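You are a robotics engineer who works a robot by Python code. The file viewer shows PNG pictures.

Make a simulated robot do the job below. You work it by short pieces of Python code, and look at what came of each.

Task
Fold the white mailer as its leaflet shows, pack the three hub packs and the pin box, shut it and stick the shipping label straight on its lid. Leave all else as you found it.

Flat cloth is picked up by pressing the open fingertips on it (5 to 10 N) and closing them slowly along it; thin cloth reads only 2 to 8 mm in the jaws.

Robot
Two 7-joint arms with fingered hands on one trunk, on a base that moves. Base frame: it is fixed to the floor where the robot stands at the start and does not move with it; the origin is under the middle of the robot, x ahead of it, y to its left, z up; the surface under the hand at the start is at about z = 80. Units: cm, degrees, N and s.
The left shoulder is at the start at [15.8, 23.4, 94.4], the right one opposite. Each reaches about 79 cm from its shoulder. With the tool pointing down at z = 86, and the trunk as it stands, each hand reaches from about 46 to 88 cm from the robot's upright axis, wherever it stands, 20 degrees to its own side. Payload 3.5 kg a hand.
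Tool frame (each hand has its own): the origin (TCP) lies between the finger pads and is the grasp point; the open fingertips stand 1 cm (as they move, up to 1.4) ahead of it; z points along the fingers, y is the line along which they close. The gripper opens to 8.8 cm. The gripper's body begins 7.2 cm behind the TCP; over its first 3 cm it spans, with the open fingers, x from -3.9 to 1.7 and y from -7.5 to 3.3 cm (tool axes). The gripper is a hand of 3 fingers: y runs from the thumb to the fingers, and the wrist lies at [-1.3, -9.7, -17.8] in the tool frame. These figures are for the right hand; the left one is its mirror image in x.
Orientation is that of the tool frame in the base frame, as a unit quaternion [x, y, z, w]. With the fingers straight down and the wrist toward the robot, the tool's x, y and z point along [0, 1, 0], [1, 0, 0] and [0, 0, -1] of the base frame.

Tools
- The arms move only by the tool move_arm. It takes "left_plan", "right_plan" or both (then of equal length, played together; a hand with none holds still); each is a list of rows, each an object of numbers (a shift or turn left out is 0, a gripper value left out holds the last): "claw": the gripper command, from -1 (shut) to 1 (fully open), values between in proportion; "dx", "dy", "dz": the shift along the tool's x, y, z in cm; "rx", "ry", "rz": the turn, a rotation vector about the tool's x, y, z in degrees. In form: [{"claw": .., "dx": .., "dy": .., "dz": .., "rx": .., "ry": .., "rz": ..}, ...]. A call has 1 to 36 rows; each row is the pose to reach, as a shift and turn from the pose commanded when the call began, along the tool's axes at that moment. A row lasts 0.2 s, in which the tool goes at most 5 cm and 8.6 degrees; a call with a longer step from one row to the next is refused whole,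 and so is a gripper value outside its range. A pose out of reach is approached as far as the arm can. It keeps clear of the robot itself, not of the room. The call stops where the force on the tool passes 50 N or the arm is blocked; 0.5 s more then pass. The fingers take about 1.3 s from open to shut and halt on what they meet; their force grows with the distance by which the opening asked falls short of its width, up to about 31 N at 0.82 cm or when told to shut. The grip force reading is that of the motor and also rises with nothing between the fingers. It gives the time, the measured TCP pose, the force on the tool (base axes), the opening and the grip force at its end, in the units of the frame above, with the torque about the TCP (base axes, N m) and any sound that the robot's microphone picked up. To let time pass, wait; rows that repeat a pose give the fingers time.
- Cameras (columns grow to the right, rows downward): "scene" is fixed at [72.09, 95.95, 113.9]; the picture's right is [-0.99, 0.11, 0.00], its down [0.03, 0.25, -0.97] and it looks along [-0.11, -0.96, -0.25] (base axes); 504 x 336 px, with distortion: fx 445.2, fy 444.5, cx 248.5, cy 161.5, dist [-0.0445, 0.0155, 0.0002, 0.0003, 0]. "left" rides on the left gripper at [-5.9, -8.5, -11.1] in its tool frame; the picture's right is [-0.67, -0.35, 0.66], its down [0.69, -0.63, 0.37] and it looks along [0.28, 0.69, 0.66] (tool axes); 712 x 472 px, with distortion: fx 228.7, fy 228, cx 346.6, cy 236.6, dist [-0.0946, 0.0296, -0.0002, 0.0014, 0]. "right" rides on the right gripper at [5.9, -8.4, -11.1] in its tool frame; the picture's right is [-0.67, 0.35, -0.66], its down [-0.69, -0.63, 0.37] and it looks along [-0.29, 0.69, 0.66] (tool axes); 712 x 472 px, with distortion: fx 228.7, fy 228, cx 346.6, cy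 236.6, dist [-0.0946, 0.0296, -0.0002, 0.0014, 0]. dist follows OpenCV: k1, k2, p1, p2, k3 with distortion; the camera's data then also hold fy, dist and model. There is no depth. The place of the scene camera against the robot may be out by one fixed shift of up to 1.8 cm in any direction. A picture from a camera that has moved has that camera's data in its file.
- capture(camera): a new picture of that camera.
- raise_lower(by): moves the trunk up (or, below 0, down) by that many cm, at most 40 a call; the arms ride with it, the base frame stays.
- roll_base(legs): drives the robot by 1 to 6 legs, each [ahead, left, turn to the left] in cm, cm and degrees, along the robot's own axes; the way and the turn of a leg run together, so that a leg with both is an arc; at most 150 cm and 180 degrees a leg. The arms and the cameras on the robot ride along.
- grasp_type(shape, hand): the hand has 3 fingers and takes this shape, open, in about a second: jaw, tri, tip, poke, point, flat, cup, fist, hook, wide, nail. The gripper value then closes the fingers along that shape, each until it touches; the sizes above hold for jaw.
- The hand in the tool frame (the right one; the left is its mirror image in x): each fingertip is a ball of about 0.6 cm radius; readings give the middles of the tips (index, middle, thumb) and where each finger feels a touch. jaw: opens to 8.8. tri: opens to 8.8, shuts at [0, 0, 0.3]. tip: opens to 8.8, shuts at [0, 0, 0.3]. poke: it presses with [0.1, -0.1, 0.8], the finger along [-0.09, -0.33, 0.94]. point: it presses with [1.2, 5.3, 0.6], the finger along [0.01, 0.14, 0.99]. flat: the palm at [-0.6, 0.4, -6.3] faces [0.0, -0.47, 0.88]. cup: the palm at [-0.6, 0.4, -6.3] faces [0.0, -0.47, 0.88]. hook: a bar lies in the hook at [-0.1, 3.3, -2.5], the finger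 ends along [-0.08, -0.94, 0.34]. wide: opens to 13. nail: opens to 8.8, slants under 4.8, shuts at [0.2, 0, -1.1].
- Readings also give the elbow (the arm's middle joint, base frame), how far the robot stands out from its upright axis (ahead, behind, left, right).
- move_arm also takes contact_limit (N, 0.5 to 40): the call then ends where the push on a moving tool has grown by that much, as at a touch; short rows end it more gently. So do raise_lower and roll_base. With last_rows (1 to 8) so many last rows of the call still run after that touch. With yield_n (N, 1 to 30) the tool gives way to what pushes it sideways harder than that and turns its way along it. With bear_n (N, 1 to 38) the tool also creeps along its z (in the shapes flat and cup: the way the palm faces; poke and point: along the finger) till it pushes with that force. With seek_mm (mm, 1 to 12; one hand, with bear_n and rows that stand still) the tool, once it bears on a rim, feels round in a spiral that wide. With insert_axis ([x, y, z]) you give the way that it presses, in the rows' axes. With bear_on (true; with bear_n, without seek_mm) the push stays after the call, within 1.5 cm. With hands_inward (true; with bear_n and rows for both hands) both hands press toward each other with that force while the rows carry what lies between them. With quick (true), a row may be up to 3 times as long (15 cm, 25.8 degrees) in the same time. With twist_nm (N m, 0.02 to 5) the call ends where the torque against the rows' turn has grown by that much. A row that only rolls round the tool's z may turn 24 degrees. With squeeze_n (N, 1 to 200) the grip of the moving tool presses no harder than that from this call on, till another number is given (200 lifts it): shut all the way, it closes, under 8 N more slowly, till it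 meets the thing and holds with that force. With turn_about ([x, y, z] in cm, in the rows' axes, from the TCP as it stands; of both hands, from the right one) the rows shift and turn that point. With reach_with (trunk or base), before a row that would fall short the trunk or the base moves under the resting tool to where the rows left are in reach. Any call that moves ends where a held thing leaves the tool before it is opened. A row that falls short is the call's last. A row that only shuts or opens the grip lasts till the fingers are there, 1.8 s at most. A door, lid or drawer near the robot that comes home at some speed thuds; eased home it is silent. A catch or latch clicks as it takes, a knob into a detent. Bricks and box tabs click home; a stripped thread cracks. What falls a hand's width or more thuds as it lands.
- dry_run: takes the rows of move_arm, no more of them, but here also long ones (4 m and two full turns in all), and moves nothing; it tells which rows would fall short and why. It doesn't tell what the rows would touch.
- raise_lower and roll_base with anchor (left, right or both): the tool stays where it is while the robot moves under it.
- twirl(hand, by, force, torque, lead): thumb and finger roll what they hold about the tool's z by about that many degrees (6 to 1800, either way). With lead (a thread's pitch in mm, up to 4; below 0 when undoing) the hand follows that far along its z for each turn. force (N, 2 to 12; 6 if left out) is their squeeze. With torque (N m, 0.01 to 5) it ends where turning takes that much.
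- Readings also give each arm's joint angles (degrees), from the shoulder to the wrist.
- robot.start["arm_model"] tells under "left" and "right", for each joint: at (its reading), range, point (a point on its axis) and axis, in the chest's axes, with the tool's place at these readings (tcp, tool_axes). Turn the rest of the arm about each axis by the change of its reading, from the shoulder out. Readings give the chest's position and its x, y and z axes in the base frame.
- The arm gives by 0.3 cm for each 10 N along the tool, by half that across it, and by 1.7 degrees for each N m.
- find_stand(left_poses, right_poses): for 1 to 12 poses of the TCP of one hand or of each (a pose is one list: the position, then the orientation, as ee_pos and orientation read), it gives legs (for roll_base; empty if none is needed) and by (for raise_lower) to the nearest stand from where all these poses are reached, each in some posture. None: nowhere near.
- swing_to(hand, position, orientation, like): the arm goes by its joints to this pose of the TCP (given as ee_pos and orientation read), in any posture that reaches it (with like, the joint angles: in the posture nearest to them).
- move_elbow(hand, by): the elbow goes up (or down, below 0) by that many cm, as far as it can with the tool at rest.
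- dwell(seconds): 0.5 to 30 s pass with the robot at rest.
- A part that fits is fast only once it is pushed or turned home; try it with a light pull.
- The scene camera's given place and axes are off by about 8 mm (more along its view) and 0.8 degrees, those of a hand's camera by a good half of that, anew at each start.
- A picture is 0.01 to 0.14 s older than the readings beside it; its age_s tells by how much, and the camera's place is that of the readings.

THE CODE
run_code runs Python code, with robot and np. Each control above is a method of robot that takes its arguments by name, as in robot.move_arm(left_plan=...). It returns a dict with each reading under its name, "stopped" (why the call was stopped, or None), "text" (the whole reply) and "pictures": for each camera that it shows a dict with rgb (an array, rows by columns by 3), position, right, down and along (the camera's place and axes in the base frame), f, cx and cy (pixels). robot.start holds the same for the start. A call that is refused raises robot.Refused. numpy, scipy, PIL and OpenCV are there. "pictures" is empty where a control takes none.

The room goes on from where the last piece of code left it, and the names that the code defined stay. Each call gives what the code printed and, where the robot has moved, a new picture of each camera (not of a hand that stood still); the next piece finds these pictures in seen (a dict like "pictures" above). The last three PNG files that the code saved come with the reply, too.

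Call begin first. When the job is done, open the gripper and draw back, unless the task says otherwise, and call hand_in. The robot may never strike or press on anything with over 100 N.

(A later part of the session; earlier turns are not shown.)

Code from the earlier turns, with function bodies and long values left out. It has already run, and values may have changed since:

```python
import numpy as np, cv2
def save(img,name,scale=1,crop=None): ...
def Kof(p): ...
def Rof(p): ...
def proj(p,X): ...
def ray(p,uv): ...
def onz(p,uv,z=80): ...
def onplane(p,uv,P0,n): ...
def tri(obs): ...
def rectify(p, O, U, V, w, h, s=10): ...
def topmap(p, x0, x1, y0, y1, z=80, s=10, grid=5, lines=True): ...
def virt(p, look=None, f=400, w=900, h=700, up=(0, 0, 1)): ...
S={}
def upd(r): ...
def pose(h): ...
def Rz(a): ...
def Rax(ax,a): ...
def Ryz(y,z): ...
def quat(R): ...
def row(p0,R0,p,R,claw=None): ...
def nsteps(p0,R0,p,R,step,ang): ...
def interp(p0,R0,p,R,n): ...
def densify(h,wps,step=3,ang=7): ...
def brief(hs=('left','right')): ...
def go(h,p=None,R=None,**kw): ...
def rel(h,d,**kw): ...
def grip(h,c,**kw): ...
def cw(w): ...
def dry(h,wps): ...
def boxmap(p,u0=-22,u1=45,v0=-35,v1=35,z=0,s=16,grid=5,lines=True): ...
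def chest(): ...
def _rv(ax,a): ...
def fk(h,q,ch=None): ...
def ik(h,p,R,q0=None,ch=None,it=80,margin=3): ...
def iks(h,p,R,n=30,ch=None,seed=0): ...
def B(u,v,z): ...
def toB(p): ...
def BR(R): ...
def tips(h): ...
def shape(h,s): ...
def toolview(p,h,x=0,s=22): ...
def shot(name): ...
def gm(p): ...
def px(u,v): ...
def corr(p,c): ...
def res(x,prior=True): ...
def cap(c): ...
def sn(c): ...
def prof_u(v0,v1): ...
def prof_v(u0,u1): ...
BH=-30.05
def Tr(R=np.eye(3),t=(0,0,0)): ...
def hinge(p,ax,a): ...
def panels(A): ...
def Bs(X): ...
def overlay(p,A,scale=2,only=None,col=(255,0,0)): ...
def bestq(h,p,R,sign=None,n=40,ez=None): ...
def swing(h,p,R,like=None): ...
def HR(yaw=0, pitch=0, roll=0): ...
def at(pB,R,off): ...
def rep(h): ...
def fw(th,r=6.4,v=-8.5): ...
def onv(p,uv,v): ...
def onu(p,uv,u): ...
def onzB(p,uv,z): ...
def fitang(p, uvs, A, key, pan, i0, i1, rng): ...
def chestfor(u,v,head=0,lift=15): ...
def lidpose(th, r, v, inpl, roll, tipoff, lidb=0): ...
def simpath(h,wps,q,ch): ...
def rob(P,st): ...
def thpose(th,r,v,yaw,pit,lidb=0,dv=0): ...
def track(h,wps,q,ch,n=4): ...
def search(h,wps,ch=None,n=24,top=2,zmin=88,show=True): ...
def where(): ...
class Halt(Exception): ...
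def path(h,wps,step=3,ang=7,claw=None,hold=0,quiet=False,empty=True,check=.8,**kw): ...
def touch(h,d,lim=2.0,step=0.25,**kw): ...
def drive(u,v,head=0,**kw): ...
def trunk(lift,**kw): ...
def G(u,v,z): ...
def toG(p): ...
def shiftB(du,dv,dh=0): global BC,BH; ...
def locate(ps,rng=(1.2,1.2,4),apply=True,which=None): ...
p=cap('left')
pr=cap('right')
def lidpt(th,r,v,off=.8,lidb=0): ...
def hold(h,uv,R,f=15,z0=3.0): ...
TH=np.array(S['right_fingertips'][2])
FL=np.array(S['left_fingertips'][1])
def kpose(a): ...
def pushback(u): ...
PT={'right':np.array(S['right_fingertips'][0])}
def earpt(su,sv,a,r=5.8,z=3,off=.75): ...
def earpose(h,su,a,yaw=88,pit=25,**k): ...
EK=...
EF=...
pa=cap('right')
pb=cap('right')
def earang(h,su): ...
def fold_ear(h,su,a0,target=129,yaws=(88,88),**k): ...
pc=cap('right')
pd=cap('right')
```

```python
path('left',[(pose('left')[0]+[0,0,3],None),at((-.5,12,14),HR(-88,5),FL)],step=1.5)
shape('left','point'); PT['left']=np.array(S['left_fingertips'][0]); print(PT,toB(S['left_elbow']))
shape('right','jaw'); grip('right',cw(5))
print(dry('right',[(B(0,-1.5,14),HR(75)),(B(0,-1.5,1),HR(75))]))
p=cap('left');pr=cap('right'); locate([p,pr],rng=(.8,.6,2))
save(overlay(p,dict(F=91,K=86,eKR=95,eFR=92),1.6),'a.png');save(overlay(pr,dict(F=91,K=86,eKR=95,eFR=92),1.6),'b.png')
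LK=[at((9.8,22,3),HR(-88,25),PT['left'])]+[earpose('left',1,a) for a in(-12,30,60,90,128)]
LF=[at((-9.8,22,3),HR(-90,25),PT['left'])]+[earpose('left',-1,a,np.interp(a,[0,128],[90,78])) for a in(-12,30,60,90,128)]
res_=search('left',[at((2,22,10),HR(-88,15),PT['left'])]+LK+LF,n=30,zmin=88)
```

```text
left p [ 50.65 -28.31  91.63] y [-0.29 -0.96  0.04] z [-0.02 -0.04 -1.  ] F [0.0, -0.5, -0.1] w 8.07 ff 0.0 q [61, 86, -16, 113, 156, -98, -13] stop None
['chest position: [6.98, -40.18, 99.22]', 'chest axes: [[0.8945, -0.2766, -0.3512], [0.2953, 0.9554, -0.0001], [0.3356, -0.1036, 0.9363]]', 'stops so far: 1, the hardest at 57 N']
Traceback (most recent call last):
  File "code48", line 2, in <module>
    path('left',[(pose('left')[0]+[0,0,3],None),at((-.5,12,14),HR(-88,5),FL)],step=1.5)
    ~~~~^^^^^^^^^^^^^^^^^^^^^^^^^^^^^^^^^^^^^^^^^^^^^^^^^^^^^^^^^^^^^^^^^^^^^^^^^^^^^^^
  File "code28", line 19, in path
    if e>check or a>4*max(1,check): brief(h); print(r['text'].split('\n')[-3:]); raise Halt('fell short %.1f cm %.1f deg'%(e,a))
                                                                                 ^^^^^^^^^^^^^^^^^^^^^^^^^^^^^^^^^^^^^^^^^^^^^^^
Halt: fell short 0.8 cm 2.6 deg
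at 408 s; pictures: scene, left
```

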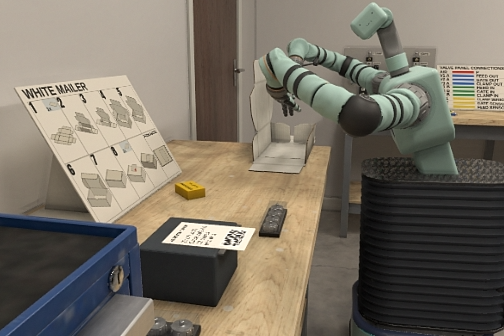

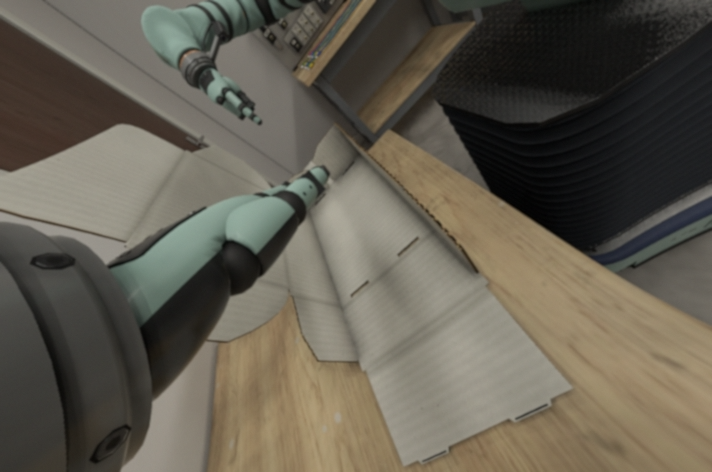

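```python
shape('left','point'); PT['left']=np.array(S['left_fingertips'][0]); print(PT,toB(S['left_elbow']))
shape('right','jaw'); grip('right',cw(5))
print(dry('right',[(B(0,-1.5,14),HR(75)),(B(0,-1.5,1),HR(75))]))
p=cap('left');pr=cap('right'); locate([p,pr],rng=(.8,.6,2))
save(overlay(p,dict(F=91,K=86,eKR=95,eFR=92),1.6),'a.png');save(overlay(pr,dict(F=91,K=86,eKR=95,eFR=92),1.6),'b.png')
LK=[at((9.8,22,3),HR(-88,25),PT['left'])]+[earpose('left',1,a) for a in(-12,30,60,90,128)]
LF=[at((-9.8,22,3),HR(-90,25),PT['left'])]+[earpose('left',-1,a,np.interp(a,[0,128],[90,78])) for a in(-12,30,60,90,128)]
res_=search('left',[at((2,22,10),HR(-88,15),PT['left'])]+LK+LF,n=30,zmin=88)
```

```text
{'right': array([1.18, 5.15, 0.06]), 'left': array([-1.2 ,  5.63, -0.16])} [-22.44716275  46.19321049  18.98      ]
right p [ 40.01 -70.72  95.8 ] y [ 0.41  0.91 -0.01] z [ 0.   -0.01 -1.  ] F [0.3, 0.3, -0.3] w 4.88 ff 0.0 q [100, 89, -54, 112, -77, 85, 122] stop None
every row is in reach
right fingertips at the last pose, as now bent (base frame): [[46.6, -46.0, 81.0], [47.8, -46.8, 81.0], [43.7, -51.4, 81.0]]
locate [0.27 0.98 0.36] [ 0.35  0.09  0.4   0.12 -0.19  0.38 -0.21  0.42]
 box in G [  3.18 -17.58   0.  ] 12.15
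  cost 0.17 [76, 98, -56, 91, -55, 90, 71] [69, 83, -56, 103, -47, 60, 83] [57, 97, -51, 123, -36, 38, 90] elbow [-25.  46.  24.] [-26.  47.  22.]
at 412 s; pictures: scene, right, left, a.png, b.png
```

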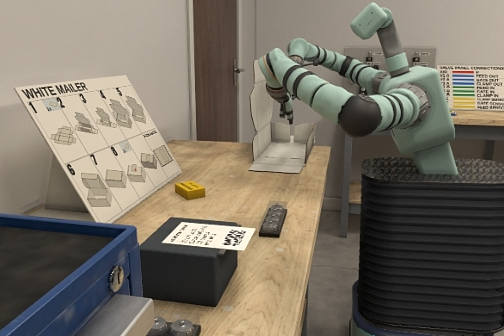

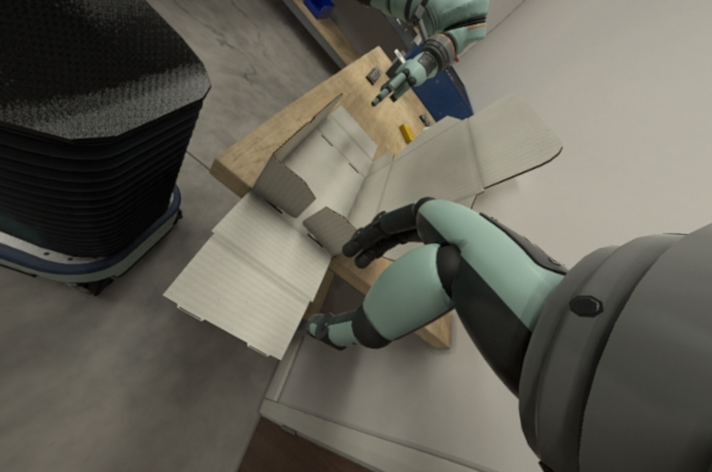

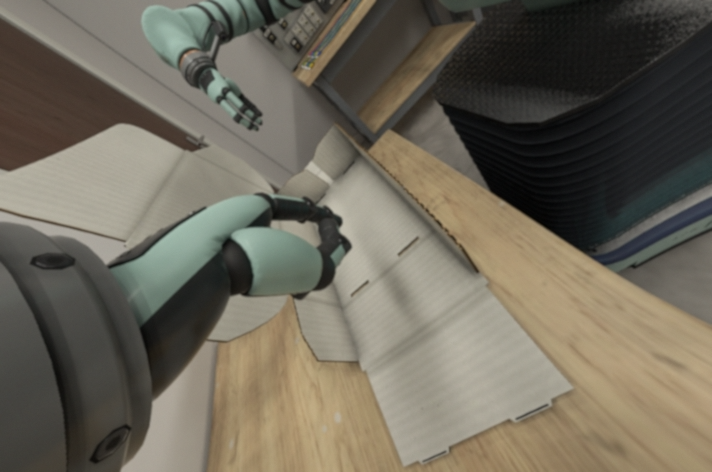

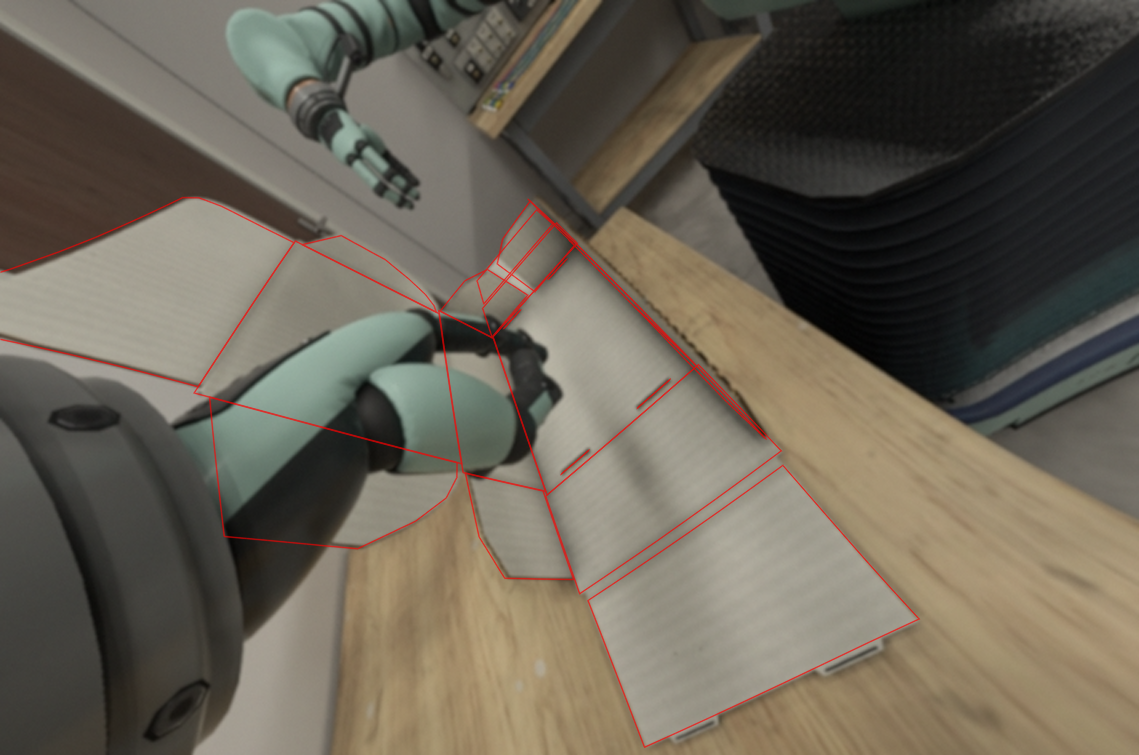

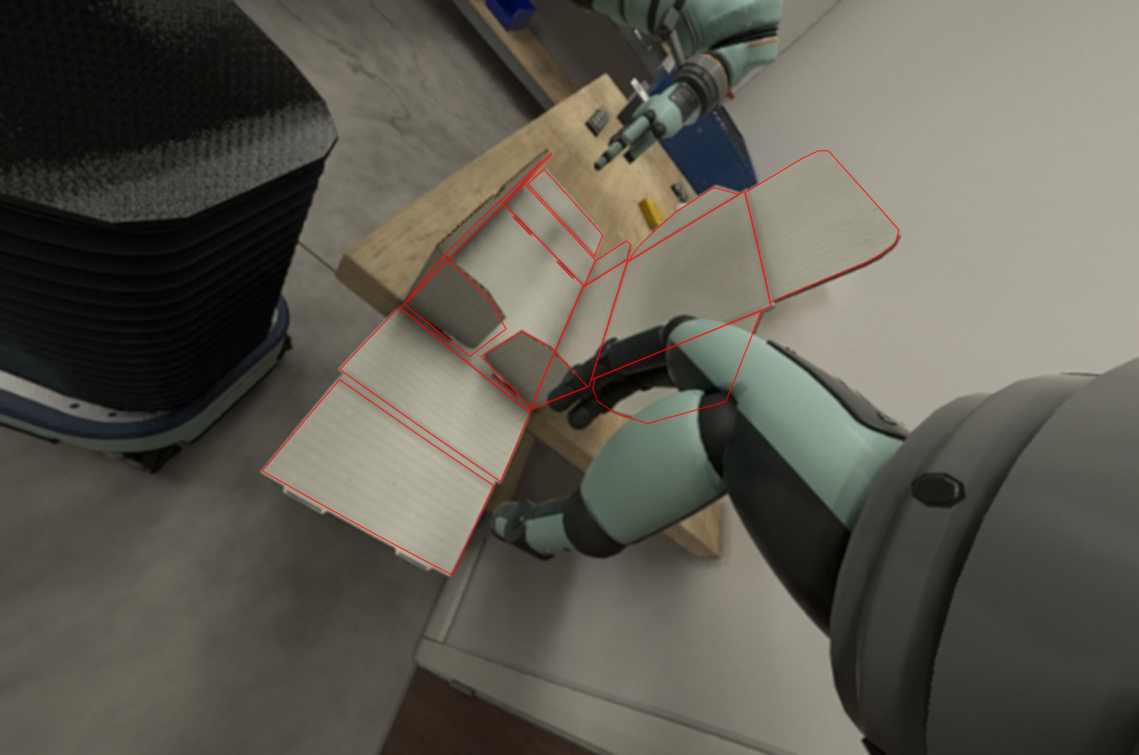

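```python
go('right',B(0,-1.5,14),HR(75),step=2)
hold('right',(0,-1.5),HR(75),12)
Wp=at((-2,28,22),HR(-85,10),PT['left'])
path('left',[Wp],step=2.5,check=2)
res_=search('left',[Wp,at((2,22,10),HR(-88,15),PT['left'])]+LK+LF,n=30,zmin=88)
swing('left',*Wp,like=res_[0][1][0])
print(dry('left',[at((2,22,10),HR(-88,15),PT['left'])]+LK+LF))
pr=cap('right'); locate(pr,rng=(.4,.4,1),which=[(1,1),(-1,1)],apply=False)
```

```text
right p [ 46.12 -48.07  94.25] y [0.54 0.84 0.  ] z [-0.    0.01 -1.  ] F [0.4, -0.4, 0.2] w 4.96 ff 0.0 q [114, 51, -62, 110, -104, 76, 173] stop None
right p [ 46.05 -47.9   82.99] y [0.54 0.84 0.  ] z [-0.  0. -1.] F [-0.8, 0.4, -0.4] w 4.96 ff 0.0 q [93, 44, -56, 116, -126, 80, 173] stop None
right tips(B) [[0.11, 1.83, 0.95], [1.53, 1.18, 0.89], [-0.92, -4.54, 1.0]] F(B) [-0.9 -0.1 10.9] touch ['right_touch: [-, [-0.79, 3.04, 1.03], [0.31, -3.59, 0.84]]']
left p [ 52.34 -23.41  94.59] y [-0.26 -0.96  0.09] z [-0.02 -0.09 -1.  ] F [0.4, 0.2, -0.1] w 0.02 ff 0.1 q [52, 84, 1, 106, 164, -112, -8] stop None
['chest position: [7.05, -40.11, 98.83]', 'chest axes: [[0.8928, -0.2763, -0.3559], [0.2953, 0.9554, -0.001], [0.3403, -0.1042, 0.9345]]', 'stops so far: 1, the hardest at 57 N']
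Traceback (most recent call last):
  File "code50", line 5, in <module>
    path('left',[Wp],step=2.5,check=2)
    ~~~~^^^^^^^^^^^^^^^^^^^^^^^^^^^^^^
  File "code28", line 19, in path
    if e>check or a>4*max(1,check): brief(h); print(r['text'].split('\n')[-3:]); raise Halt('fell short %.1f cm %.1f deg'%(e,a))
                                                                                 ^^^^^^^^^^^^^^^^^^^^^^^^^^^^^^^^^^^^^^^^^^^^^^^
Halt: fell short 11.7 cm 5.2 deg
at 424 s; pictures: scene, right, left
```

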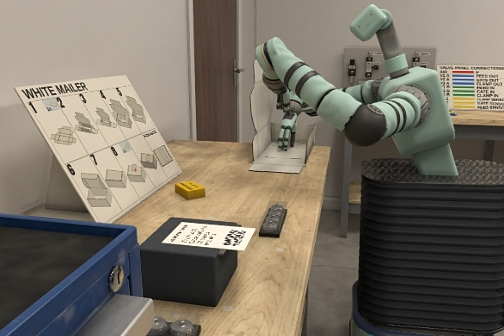

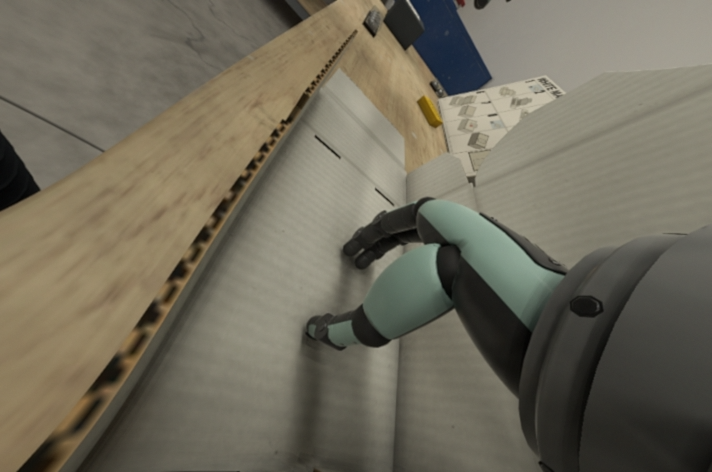

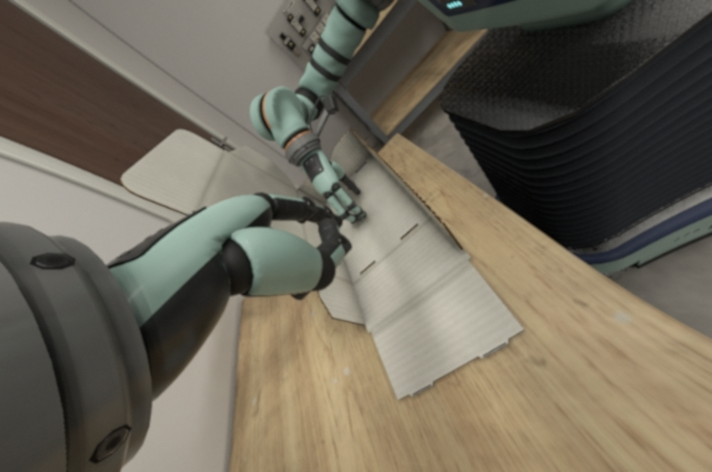

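```python
def sweep(h,q1,n=12):
    q0=np.array(S[h+'_joint angles']);out=[]
    for t in np.linspace(0,1,n):
        p,R,P,A=fk(h,q0+(np.array(q1)-q0)*t); out.append(toB(p+R@[0,4,0]))
    return np.array(out).round(0)
Wm=(B(-8,30,18),HR(-30,0))
print(dry('left',[Wm]))
go('left',*Wm,step=3)
Wp=at((-4,32,20),HR(-75,10),PT['left'])
res_=search('left',[Wp,at((2,22,10),HR(-88,15),PT['left'])]+LK+LF,n=30,zmin=88)
print(sweep('left',res_[0][1][0]).tolist())
```

```text
every row is in reach
left fingertips at the last pose, as now bent (base frame): [[50.7, -20.6, 98.1], [48.3, -14.9, 102.9], [48.6, -18.7, 100.3]]
left p [ 48.13 -15.84  98.12] y [ 0.67 -0.74 -0.01] z [-0.01  0.   -1.  ] F [-0.7, 0.2, -0.4] w 0.02 ff 0.0 q [8, 87, 58, 124, 145, -113, 46] stop None
  cost 0.35 [94, 119, -66, 90, -59, 107, 71] [82, 86, -72, 104, -37, 57, 78] [75, 100, -71, 124, -28, 36, 84] elbow [-34.  46.  29.] [-26.  46.  23.]
[[-5.0, 28.0, 18.0], [2.0, 27.0, 22.0], [9.0, 27.0, 26.0], [13.0, 27.0, 32.0], [15.0, 27.0, 37.0], [15.0, 25.0, 42.0], [13.0, 23.0, 43.0], [11.0, 21.0, 41.0], [8.0, 21.0, 36.0], [6.0, 23.0, 30.0], [2.0, 28.0, 24.0], [-3.0, 34.0, 20.0]]
at 427 s; pictures: scene, left
```

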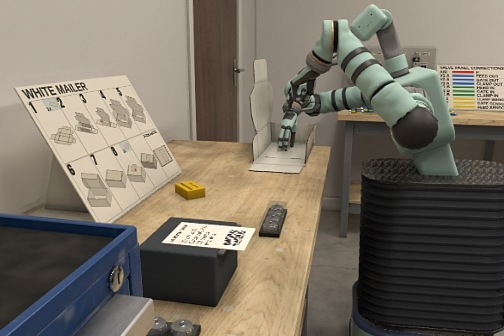

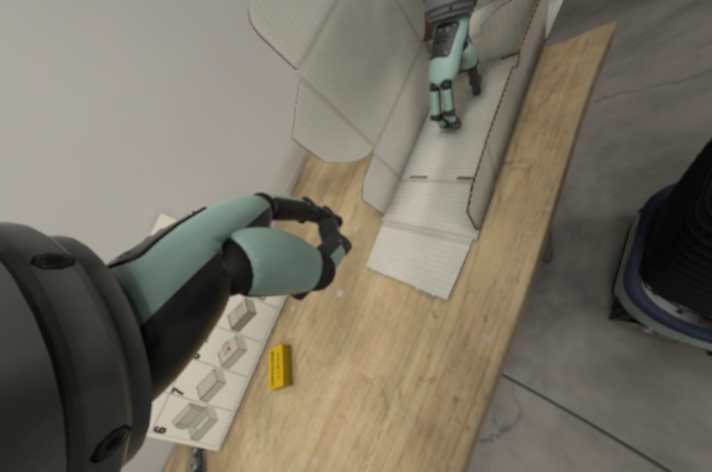

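```python
swing('left',*Wp,like=res_[0][1][0]); rep('right')
print(dry('left',[at((2,22,10),HR(-88,15),PT['left'])]+LK+LF))
PT['left']=np.array(S['left_fingertips'][0]); print(PT)
path('left',[at((4,24,10),HR(-88,20),PT['left']),at((10,22,3),HR(-88,25),PT['left'])],step=2)
path('left',[earpose('left',1,-14)],step=1,contact_limit=5); print(toB(S['left_elbow']))
fold_ear('left',1,-14,target=127)
path('left',[at((0,21,5),HR(-88,20),PT['left'])],step=1.2,quiet=True); pc=cap('left'); rep('right')
save(overlay(pc,dict(F=87,K=87,eKL=92,eKR=95,eFR=92),1.6),'a.png')
```

```text
left p [54.03 -9.3  98.78] y [-0.05 -0.98  0.17] z [-0.01 -0.17 -0.99] F [-0.6, 0.0, -0.3] w 0.02 ff 0.0 q [86, 120, -60, 90, -56, 106, 70] stop None
right tips(B) [[0.2, 1.68, 1.06], [1.53, 1.3, 1.08], [-0.84, -4.61, 0.92]] F(B) [ 1.6  0.3 13.8] touch ['right_touch: [-, [-0.74, 2.99, 0.98], [0.37, -3.58, 1.04]]']
every row is in reach
left fingertips at the last pose, as now bent (base frame): [[46.6, -37.5, 82.9], [49.4, -30.4, 84.7], [46.7, -34.0, 83.7]]
{'right': array([1.18, 5.15, 0.06]), 'left': array([-1.25,  5.22, -0.02])}
left p [ 65.29 -24.59  80.86] y [-0.25 -0.87  0.42] z [-0.12 -0.41 -0.91] F [0.2, 0.5, 0.9] w 0.02 ff 0.0 q [82, 80, -70, 66, -48, 95, 54] stop None
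left p [ 63.5  -29.18  80.82] y [-0.24 -0.87  0.42] z [-0.12 -0.41 -0.91] F [-0.2, 0.1, 0.6] w 0.02 ff 0.0 q [81, 80, -68, 76, -45, 82, 64] stop None
[-16.74925145  42.55260718  18.71      ]
 ear 127.0 cmd 127 [-0.6 -0.1 -0.1]
right tips(B) [[0.13, 1.21, 1.08], [1.54, 1.25, 1.15], [-0.84, -4.17, 1.19]] F(B) [ 0.4 -0.2 12.9] touch []
at 447 s; pictures: scene, right, left, a.png
```

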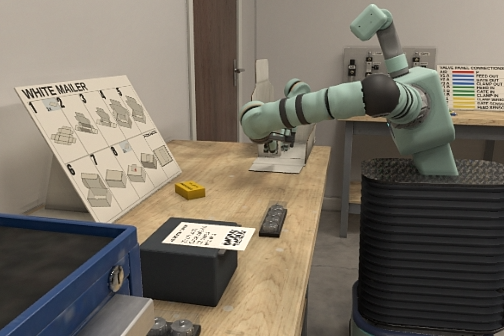

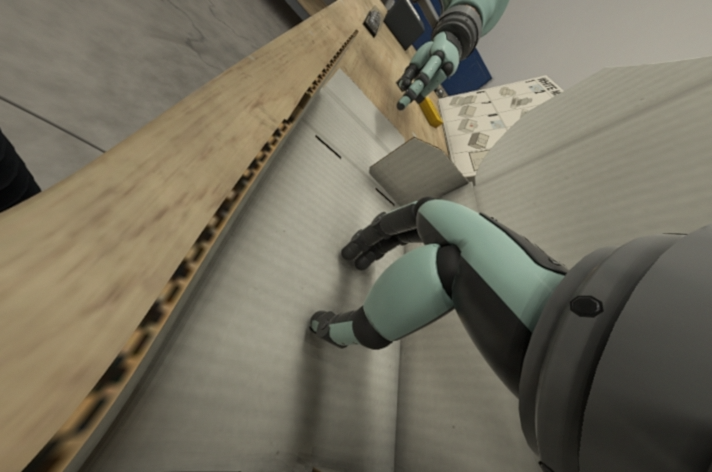

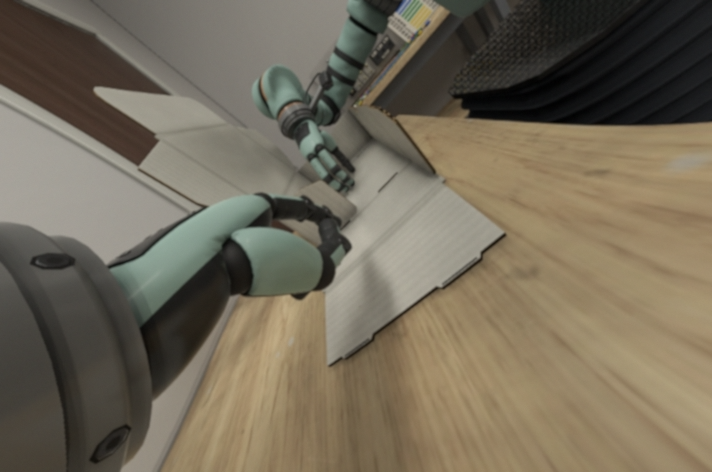

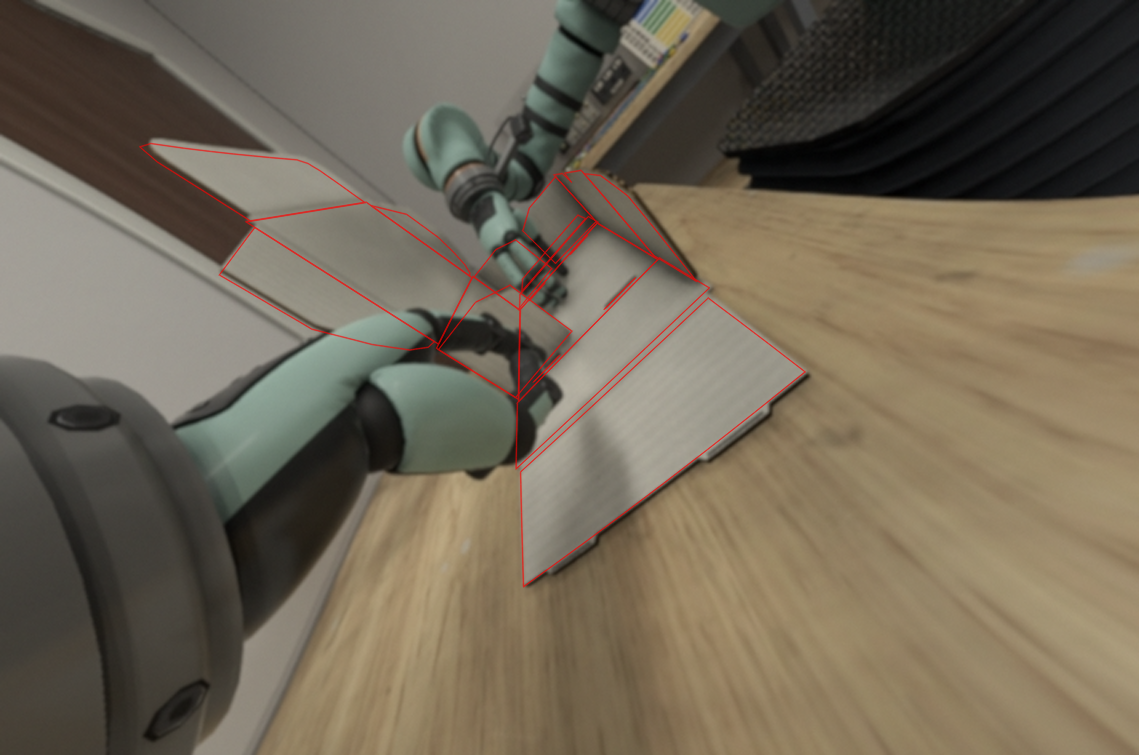

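```python
r=upd(robot.dwell(seconds=.5)); rep('right'); print(toB(S['right_elbow']))
path('left',[at((-4,23,4),HR(-90,25),PT['left']),at((-10.3,22,3),HR(-90,25),PT['left']),earpose('left',-1,-16,90)],step=1.5,contact_limit=5)
fold_ear('left',-1,-16,target=128,yaws=(90,78))
path('left',[at((-1,20,6),HR(-84,20),PT['left']),at((1,19,16),HR(-84,0),PT['left'])],step=1.5,quiet=True); pd=cap('left'); pr=cap('right')
save(overlay(pd,dict(F=87,K=87,eKL=92,eFL=92,eKR=95,eFR=92),2),'a.png');save(overlay(pr,dict(F=87,K=87,eKL=92,eFL=92,eKR=95,eFR=92),1.6),'b.png')
```

```text
right tips(B) [[0.13, 1.2, 1.08], [1.54, 1.24, 1.15], [-0.83, -4.18, 1.19]] F(B) [-0.1 -0.  11.9] touch ['right_touch: [[0.88, 2.97, 0.89], [-0.71, 2.94, 0.87], [0.31, -3.09, 0.91]]']
[ -5.3646643  -38.67970212  11.45      ]
left p [ 44.75 -23.27  80.83] y [-0.28 -0.86  0.42] z [-0.13 -0.4  -0.91] F [1.0, -0.5, -0.3] w 8.07 ff 0.1 q [62, 114, -66, 122, -25, 64, 53] stop None
 ear 125.8 cmd 128 [0.4 0.1 0.3]
 ear 129.1 cmd 130.2 [ 0.7  0.2 -0.8]
at 469 s; pictures: scene, left, a.png, b.png
```

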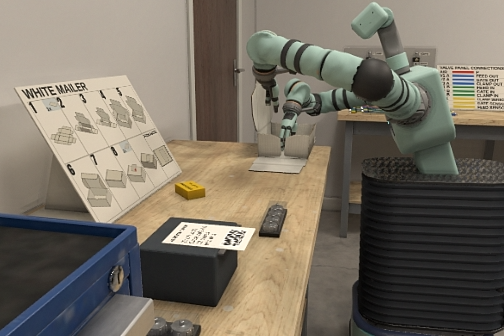

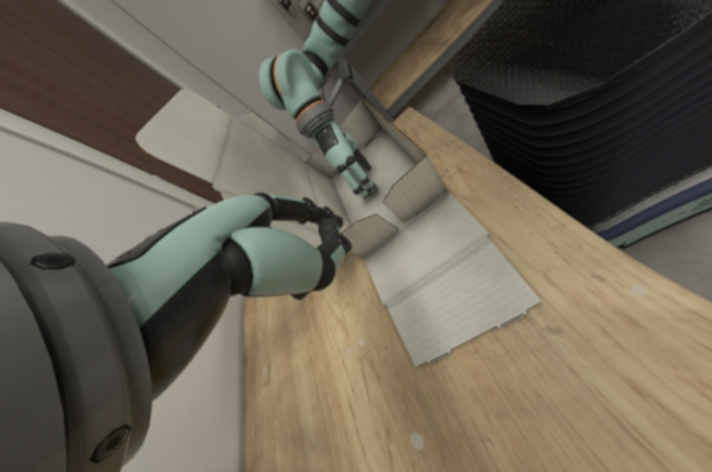

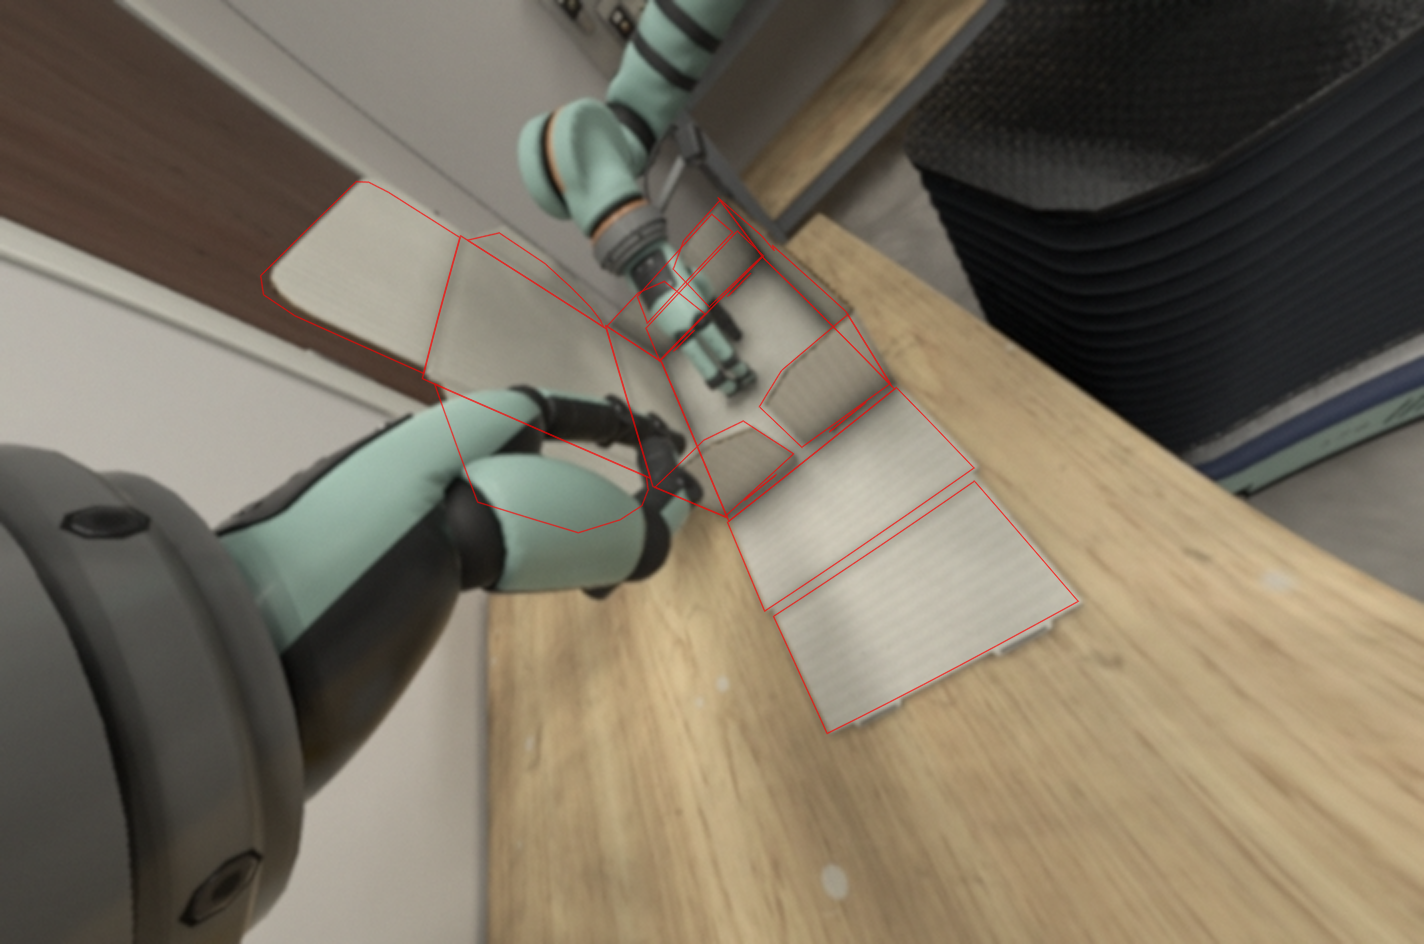

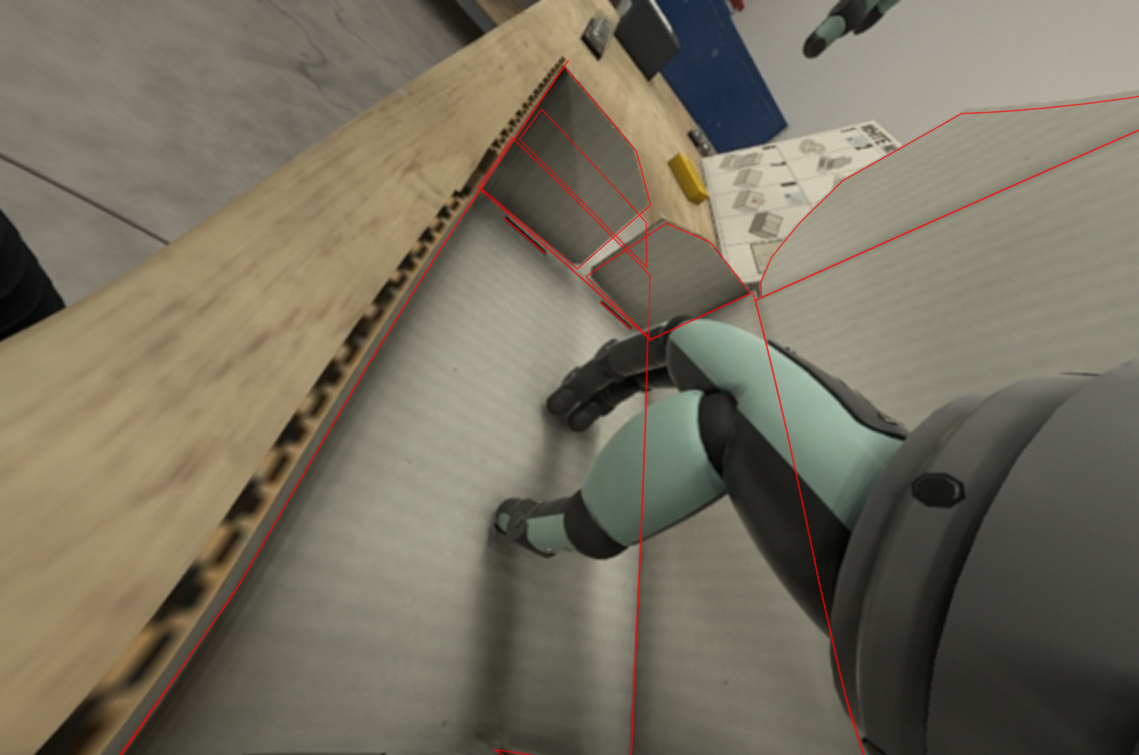

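```python
path('right',[(pose('right')[0]+[0,0,3],None),(B(0,-3,14),HR(75)),(B(0,-24,18),HR(75))],step=2,check=1.5)
shape('left','jaw'); grip('left',cw(3))
def sidept(sv,t0,t1,d=5.5,off=.75,u=0):
    a0=np.radians(t0);a1=np.radians(t0+t1/2);a2=np.radians(t0+t1)
    e=lambda a:np.array([np.cos(a),np.sin(a)])
    P=np.array([11.8,.12])+7.8*e(a0)+.65*e(a1)+d*e(a2)+off*e(a2-np.pi/2)
    return np.array([u,sv*P[0],P[1]])
def jtip(w): return np.array([0,w/2+.58,.27])
def sidepose(sv,t0,t1,pit,w,**k): return at(sidept(sv,t0,t1,**k),HR(-sv*90,pit),jtip(w))
def sideA(sv): return [sidepose(sv,*a,7.6) for a in[(5,8,45),(15,18,45),(30,22,45),(45,25,45),(60,25,42),(75,25,40),(90,25,38),(90,45,36),(90,68,33),(90,90,29)]]
SC=[(90,90,29,7.6),(90,105,25,6.9),(90,120,21,6.0),(90,135,17,5.0),(90,150,13,3.7),(90,165,9,2.3),(90,180,6,.9)]
SR=[at((0,-31,6),HR(90,35),jtip(7.6)),at((0,-31,-2.4),HR(90,45),jtip(7.6)),at((0,-25.8,-2.2),HR(90,45),jtip(7.6))]
print(dry('left',[(B(0,4.5,14),HR(-80)),(B(0,4.5,1),HR(-80))]))
print(dry('right',SR+sideA(-1)+[sidepose(-1,*a) for a in SC]))
res_=search('right',SR+sideA(-1)+[sidepose(-1,*a) for a in SC],n=30,zmin=86)
res2=search('left',[(B(0,4.5,14),HR(-80)),(B(0,4.5,1),HR(-80))],n=30,zmin=90)
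print(S['right_joint angles'],S['left_joint angles'])
```

```text
right p [ 39.07 -69.4   98.02] y [0.54 0.84 0.  ] z [ 0.  0. -1.] F [-0.2, -0.2, -0.4] w 4.88 ff 0.1 q [81, 78, -22, 115, -97, 101, 137] stop None
left p [ 55.41 -23.88  95.8 ] y [-0.2  -0.98  0.  ] z [-0.  0. -1.] F [-0.2, 0.5, 0.7] w 2.82 ff 0.1 q [92, 98, -53, 101, -73, 97, 97] stop None
every row is in reach
left fingertips at the last pose, as now bent (base frame): [[47.1, -44.0, 80.8], [48.4, -44.3, 80.8], [48.1, -40.1, 80.9]]
every row is in reach
right fingertips at the last pose, as now bent (base frame): [[43.3, -54.3, 82.5], [44.7, -54.7, 82.5], [41.9, -60.3, 82.0]]
  cost 0.43 [40, 94, -31, 98, -35, 81, 59] [77, 77, -51, 119, -47, 41, 111] [103, 70, -80, 118, -79, 48, 139] elbow [-26. -59.  19.] [-10. -49.  23.]
  cost 3.40 [63, 100, -61, 99, -161, -80, -84] [121, 82, -106, 120, -158, -35, -95] [149, 56, -141, 117, -158, -25, -92] elbow [-25. -58.  23.] [-12. -40.  39.]
  cost 0.58 [99, 73, -52, 117, -90, 80, 145] [84, 71, -59, 122, -100, 65, 148] [84, 71, -59, 122, -100, 65, 148] elbow [-13.  39.  24.] [-14.  40.  18.]
[81.1, 78.0, -21.9, 115.6, -96.8, 100.9, 137.5] [92.1, 98.4, -52.7, 101.3, -73.1, 96.8, 96.7]
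at 476 s; pictures: scene, right, left
```

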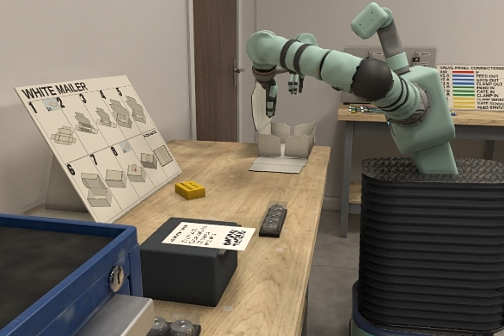

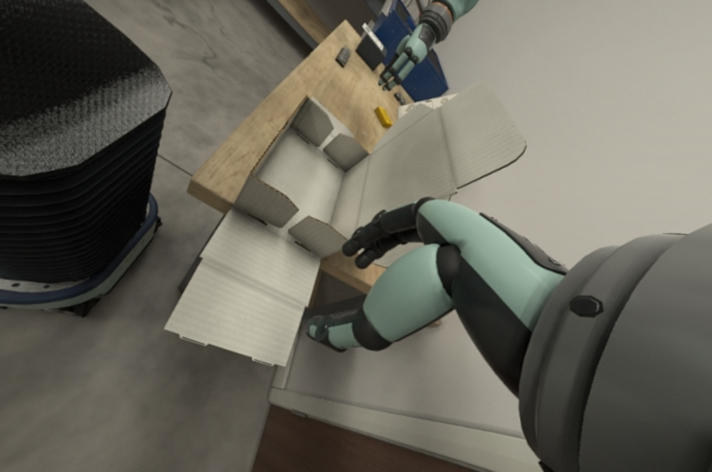

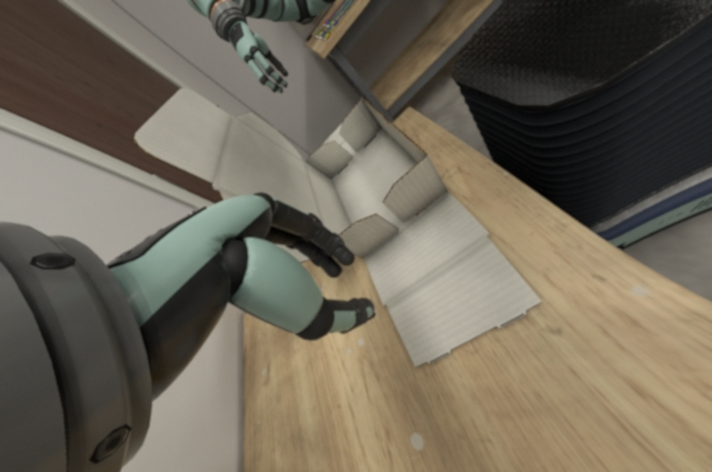

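```python
go('left',B(0,4.5,14),HR(-80),step=2)
hold('left',(0,4.5),HR(-80),18)
grip('right',cw(7.6)); print(S['right_fingertips'])
ANG=dict(F=85.5,K=87,eKL=93,eFL=92,eKR=95,eFR=93)
pr=cap('right'); pl=cap('left')
save(overlay(pr,ANG,2),'a.png');save(overlay(pl,ANG,2),'b.png')
```

```text
left p [ 47.91 -42.24  94.2 ] y [-0.14 -0.99 -0.  ] z [ 0.  0. -1.] F [-0.6, -0.9, -0.2] w 3.0 ff 0.1 q [101, 74, -53, 118, -89, 79, 145] stop None
left p [ 47.99 -42.11  83.  ] y [-0.14 -0.99  0.  ] z [-0. -0. -1.] F [-0.7, -1.0, 0.5] w 3.0 ff 0.1 q [88, 73, -59, 122, -97, 65, 149] stop None
left tips(B) [[-0.13, 2.37, 0.9], [1.17, 2.49, 1.01], [-0.42, 6.63, 1.01]] F(B) [ 2.   0.4 17.9] touch ['left_touch: [[-0.8, 2.26, 0.98], -, [-0.3, -2.48, 0.99]]']
right p [ 38.92 -69.32  97.89] y [0.54 0.84 0.01] z [ 0.01  0.   -1.  ] F [0.2, 0.5, -0.5] w 7.41 ff 0.1 q [81, 78, -22, 116, -97, 101, 137] stop None
[[0.54, 4.39, 0.3], [-0.9, 4.41, 0.32], [0.02, -4.54, 0.18]]
at 489 s; pictures: scene, right, left, a.png, b.png
```

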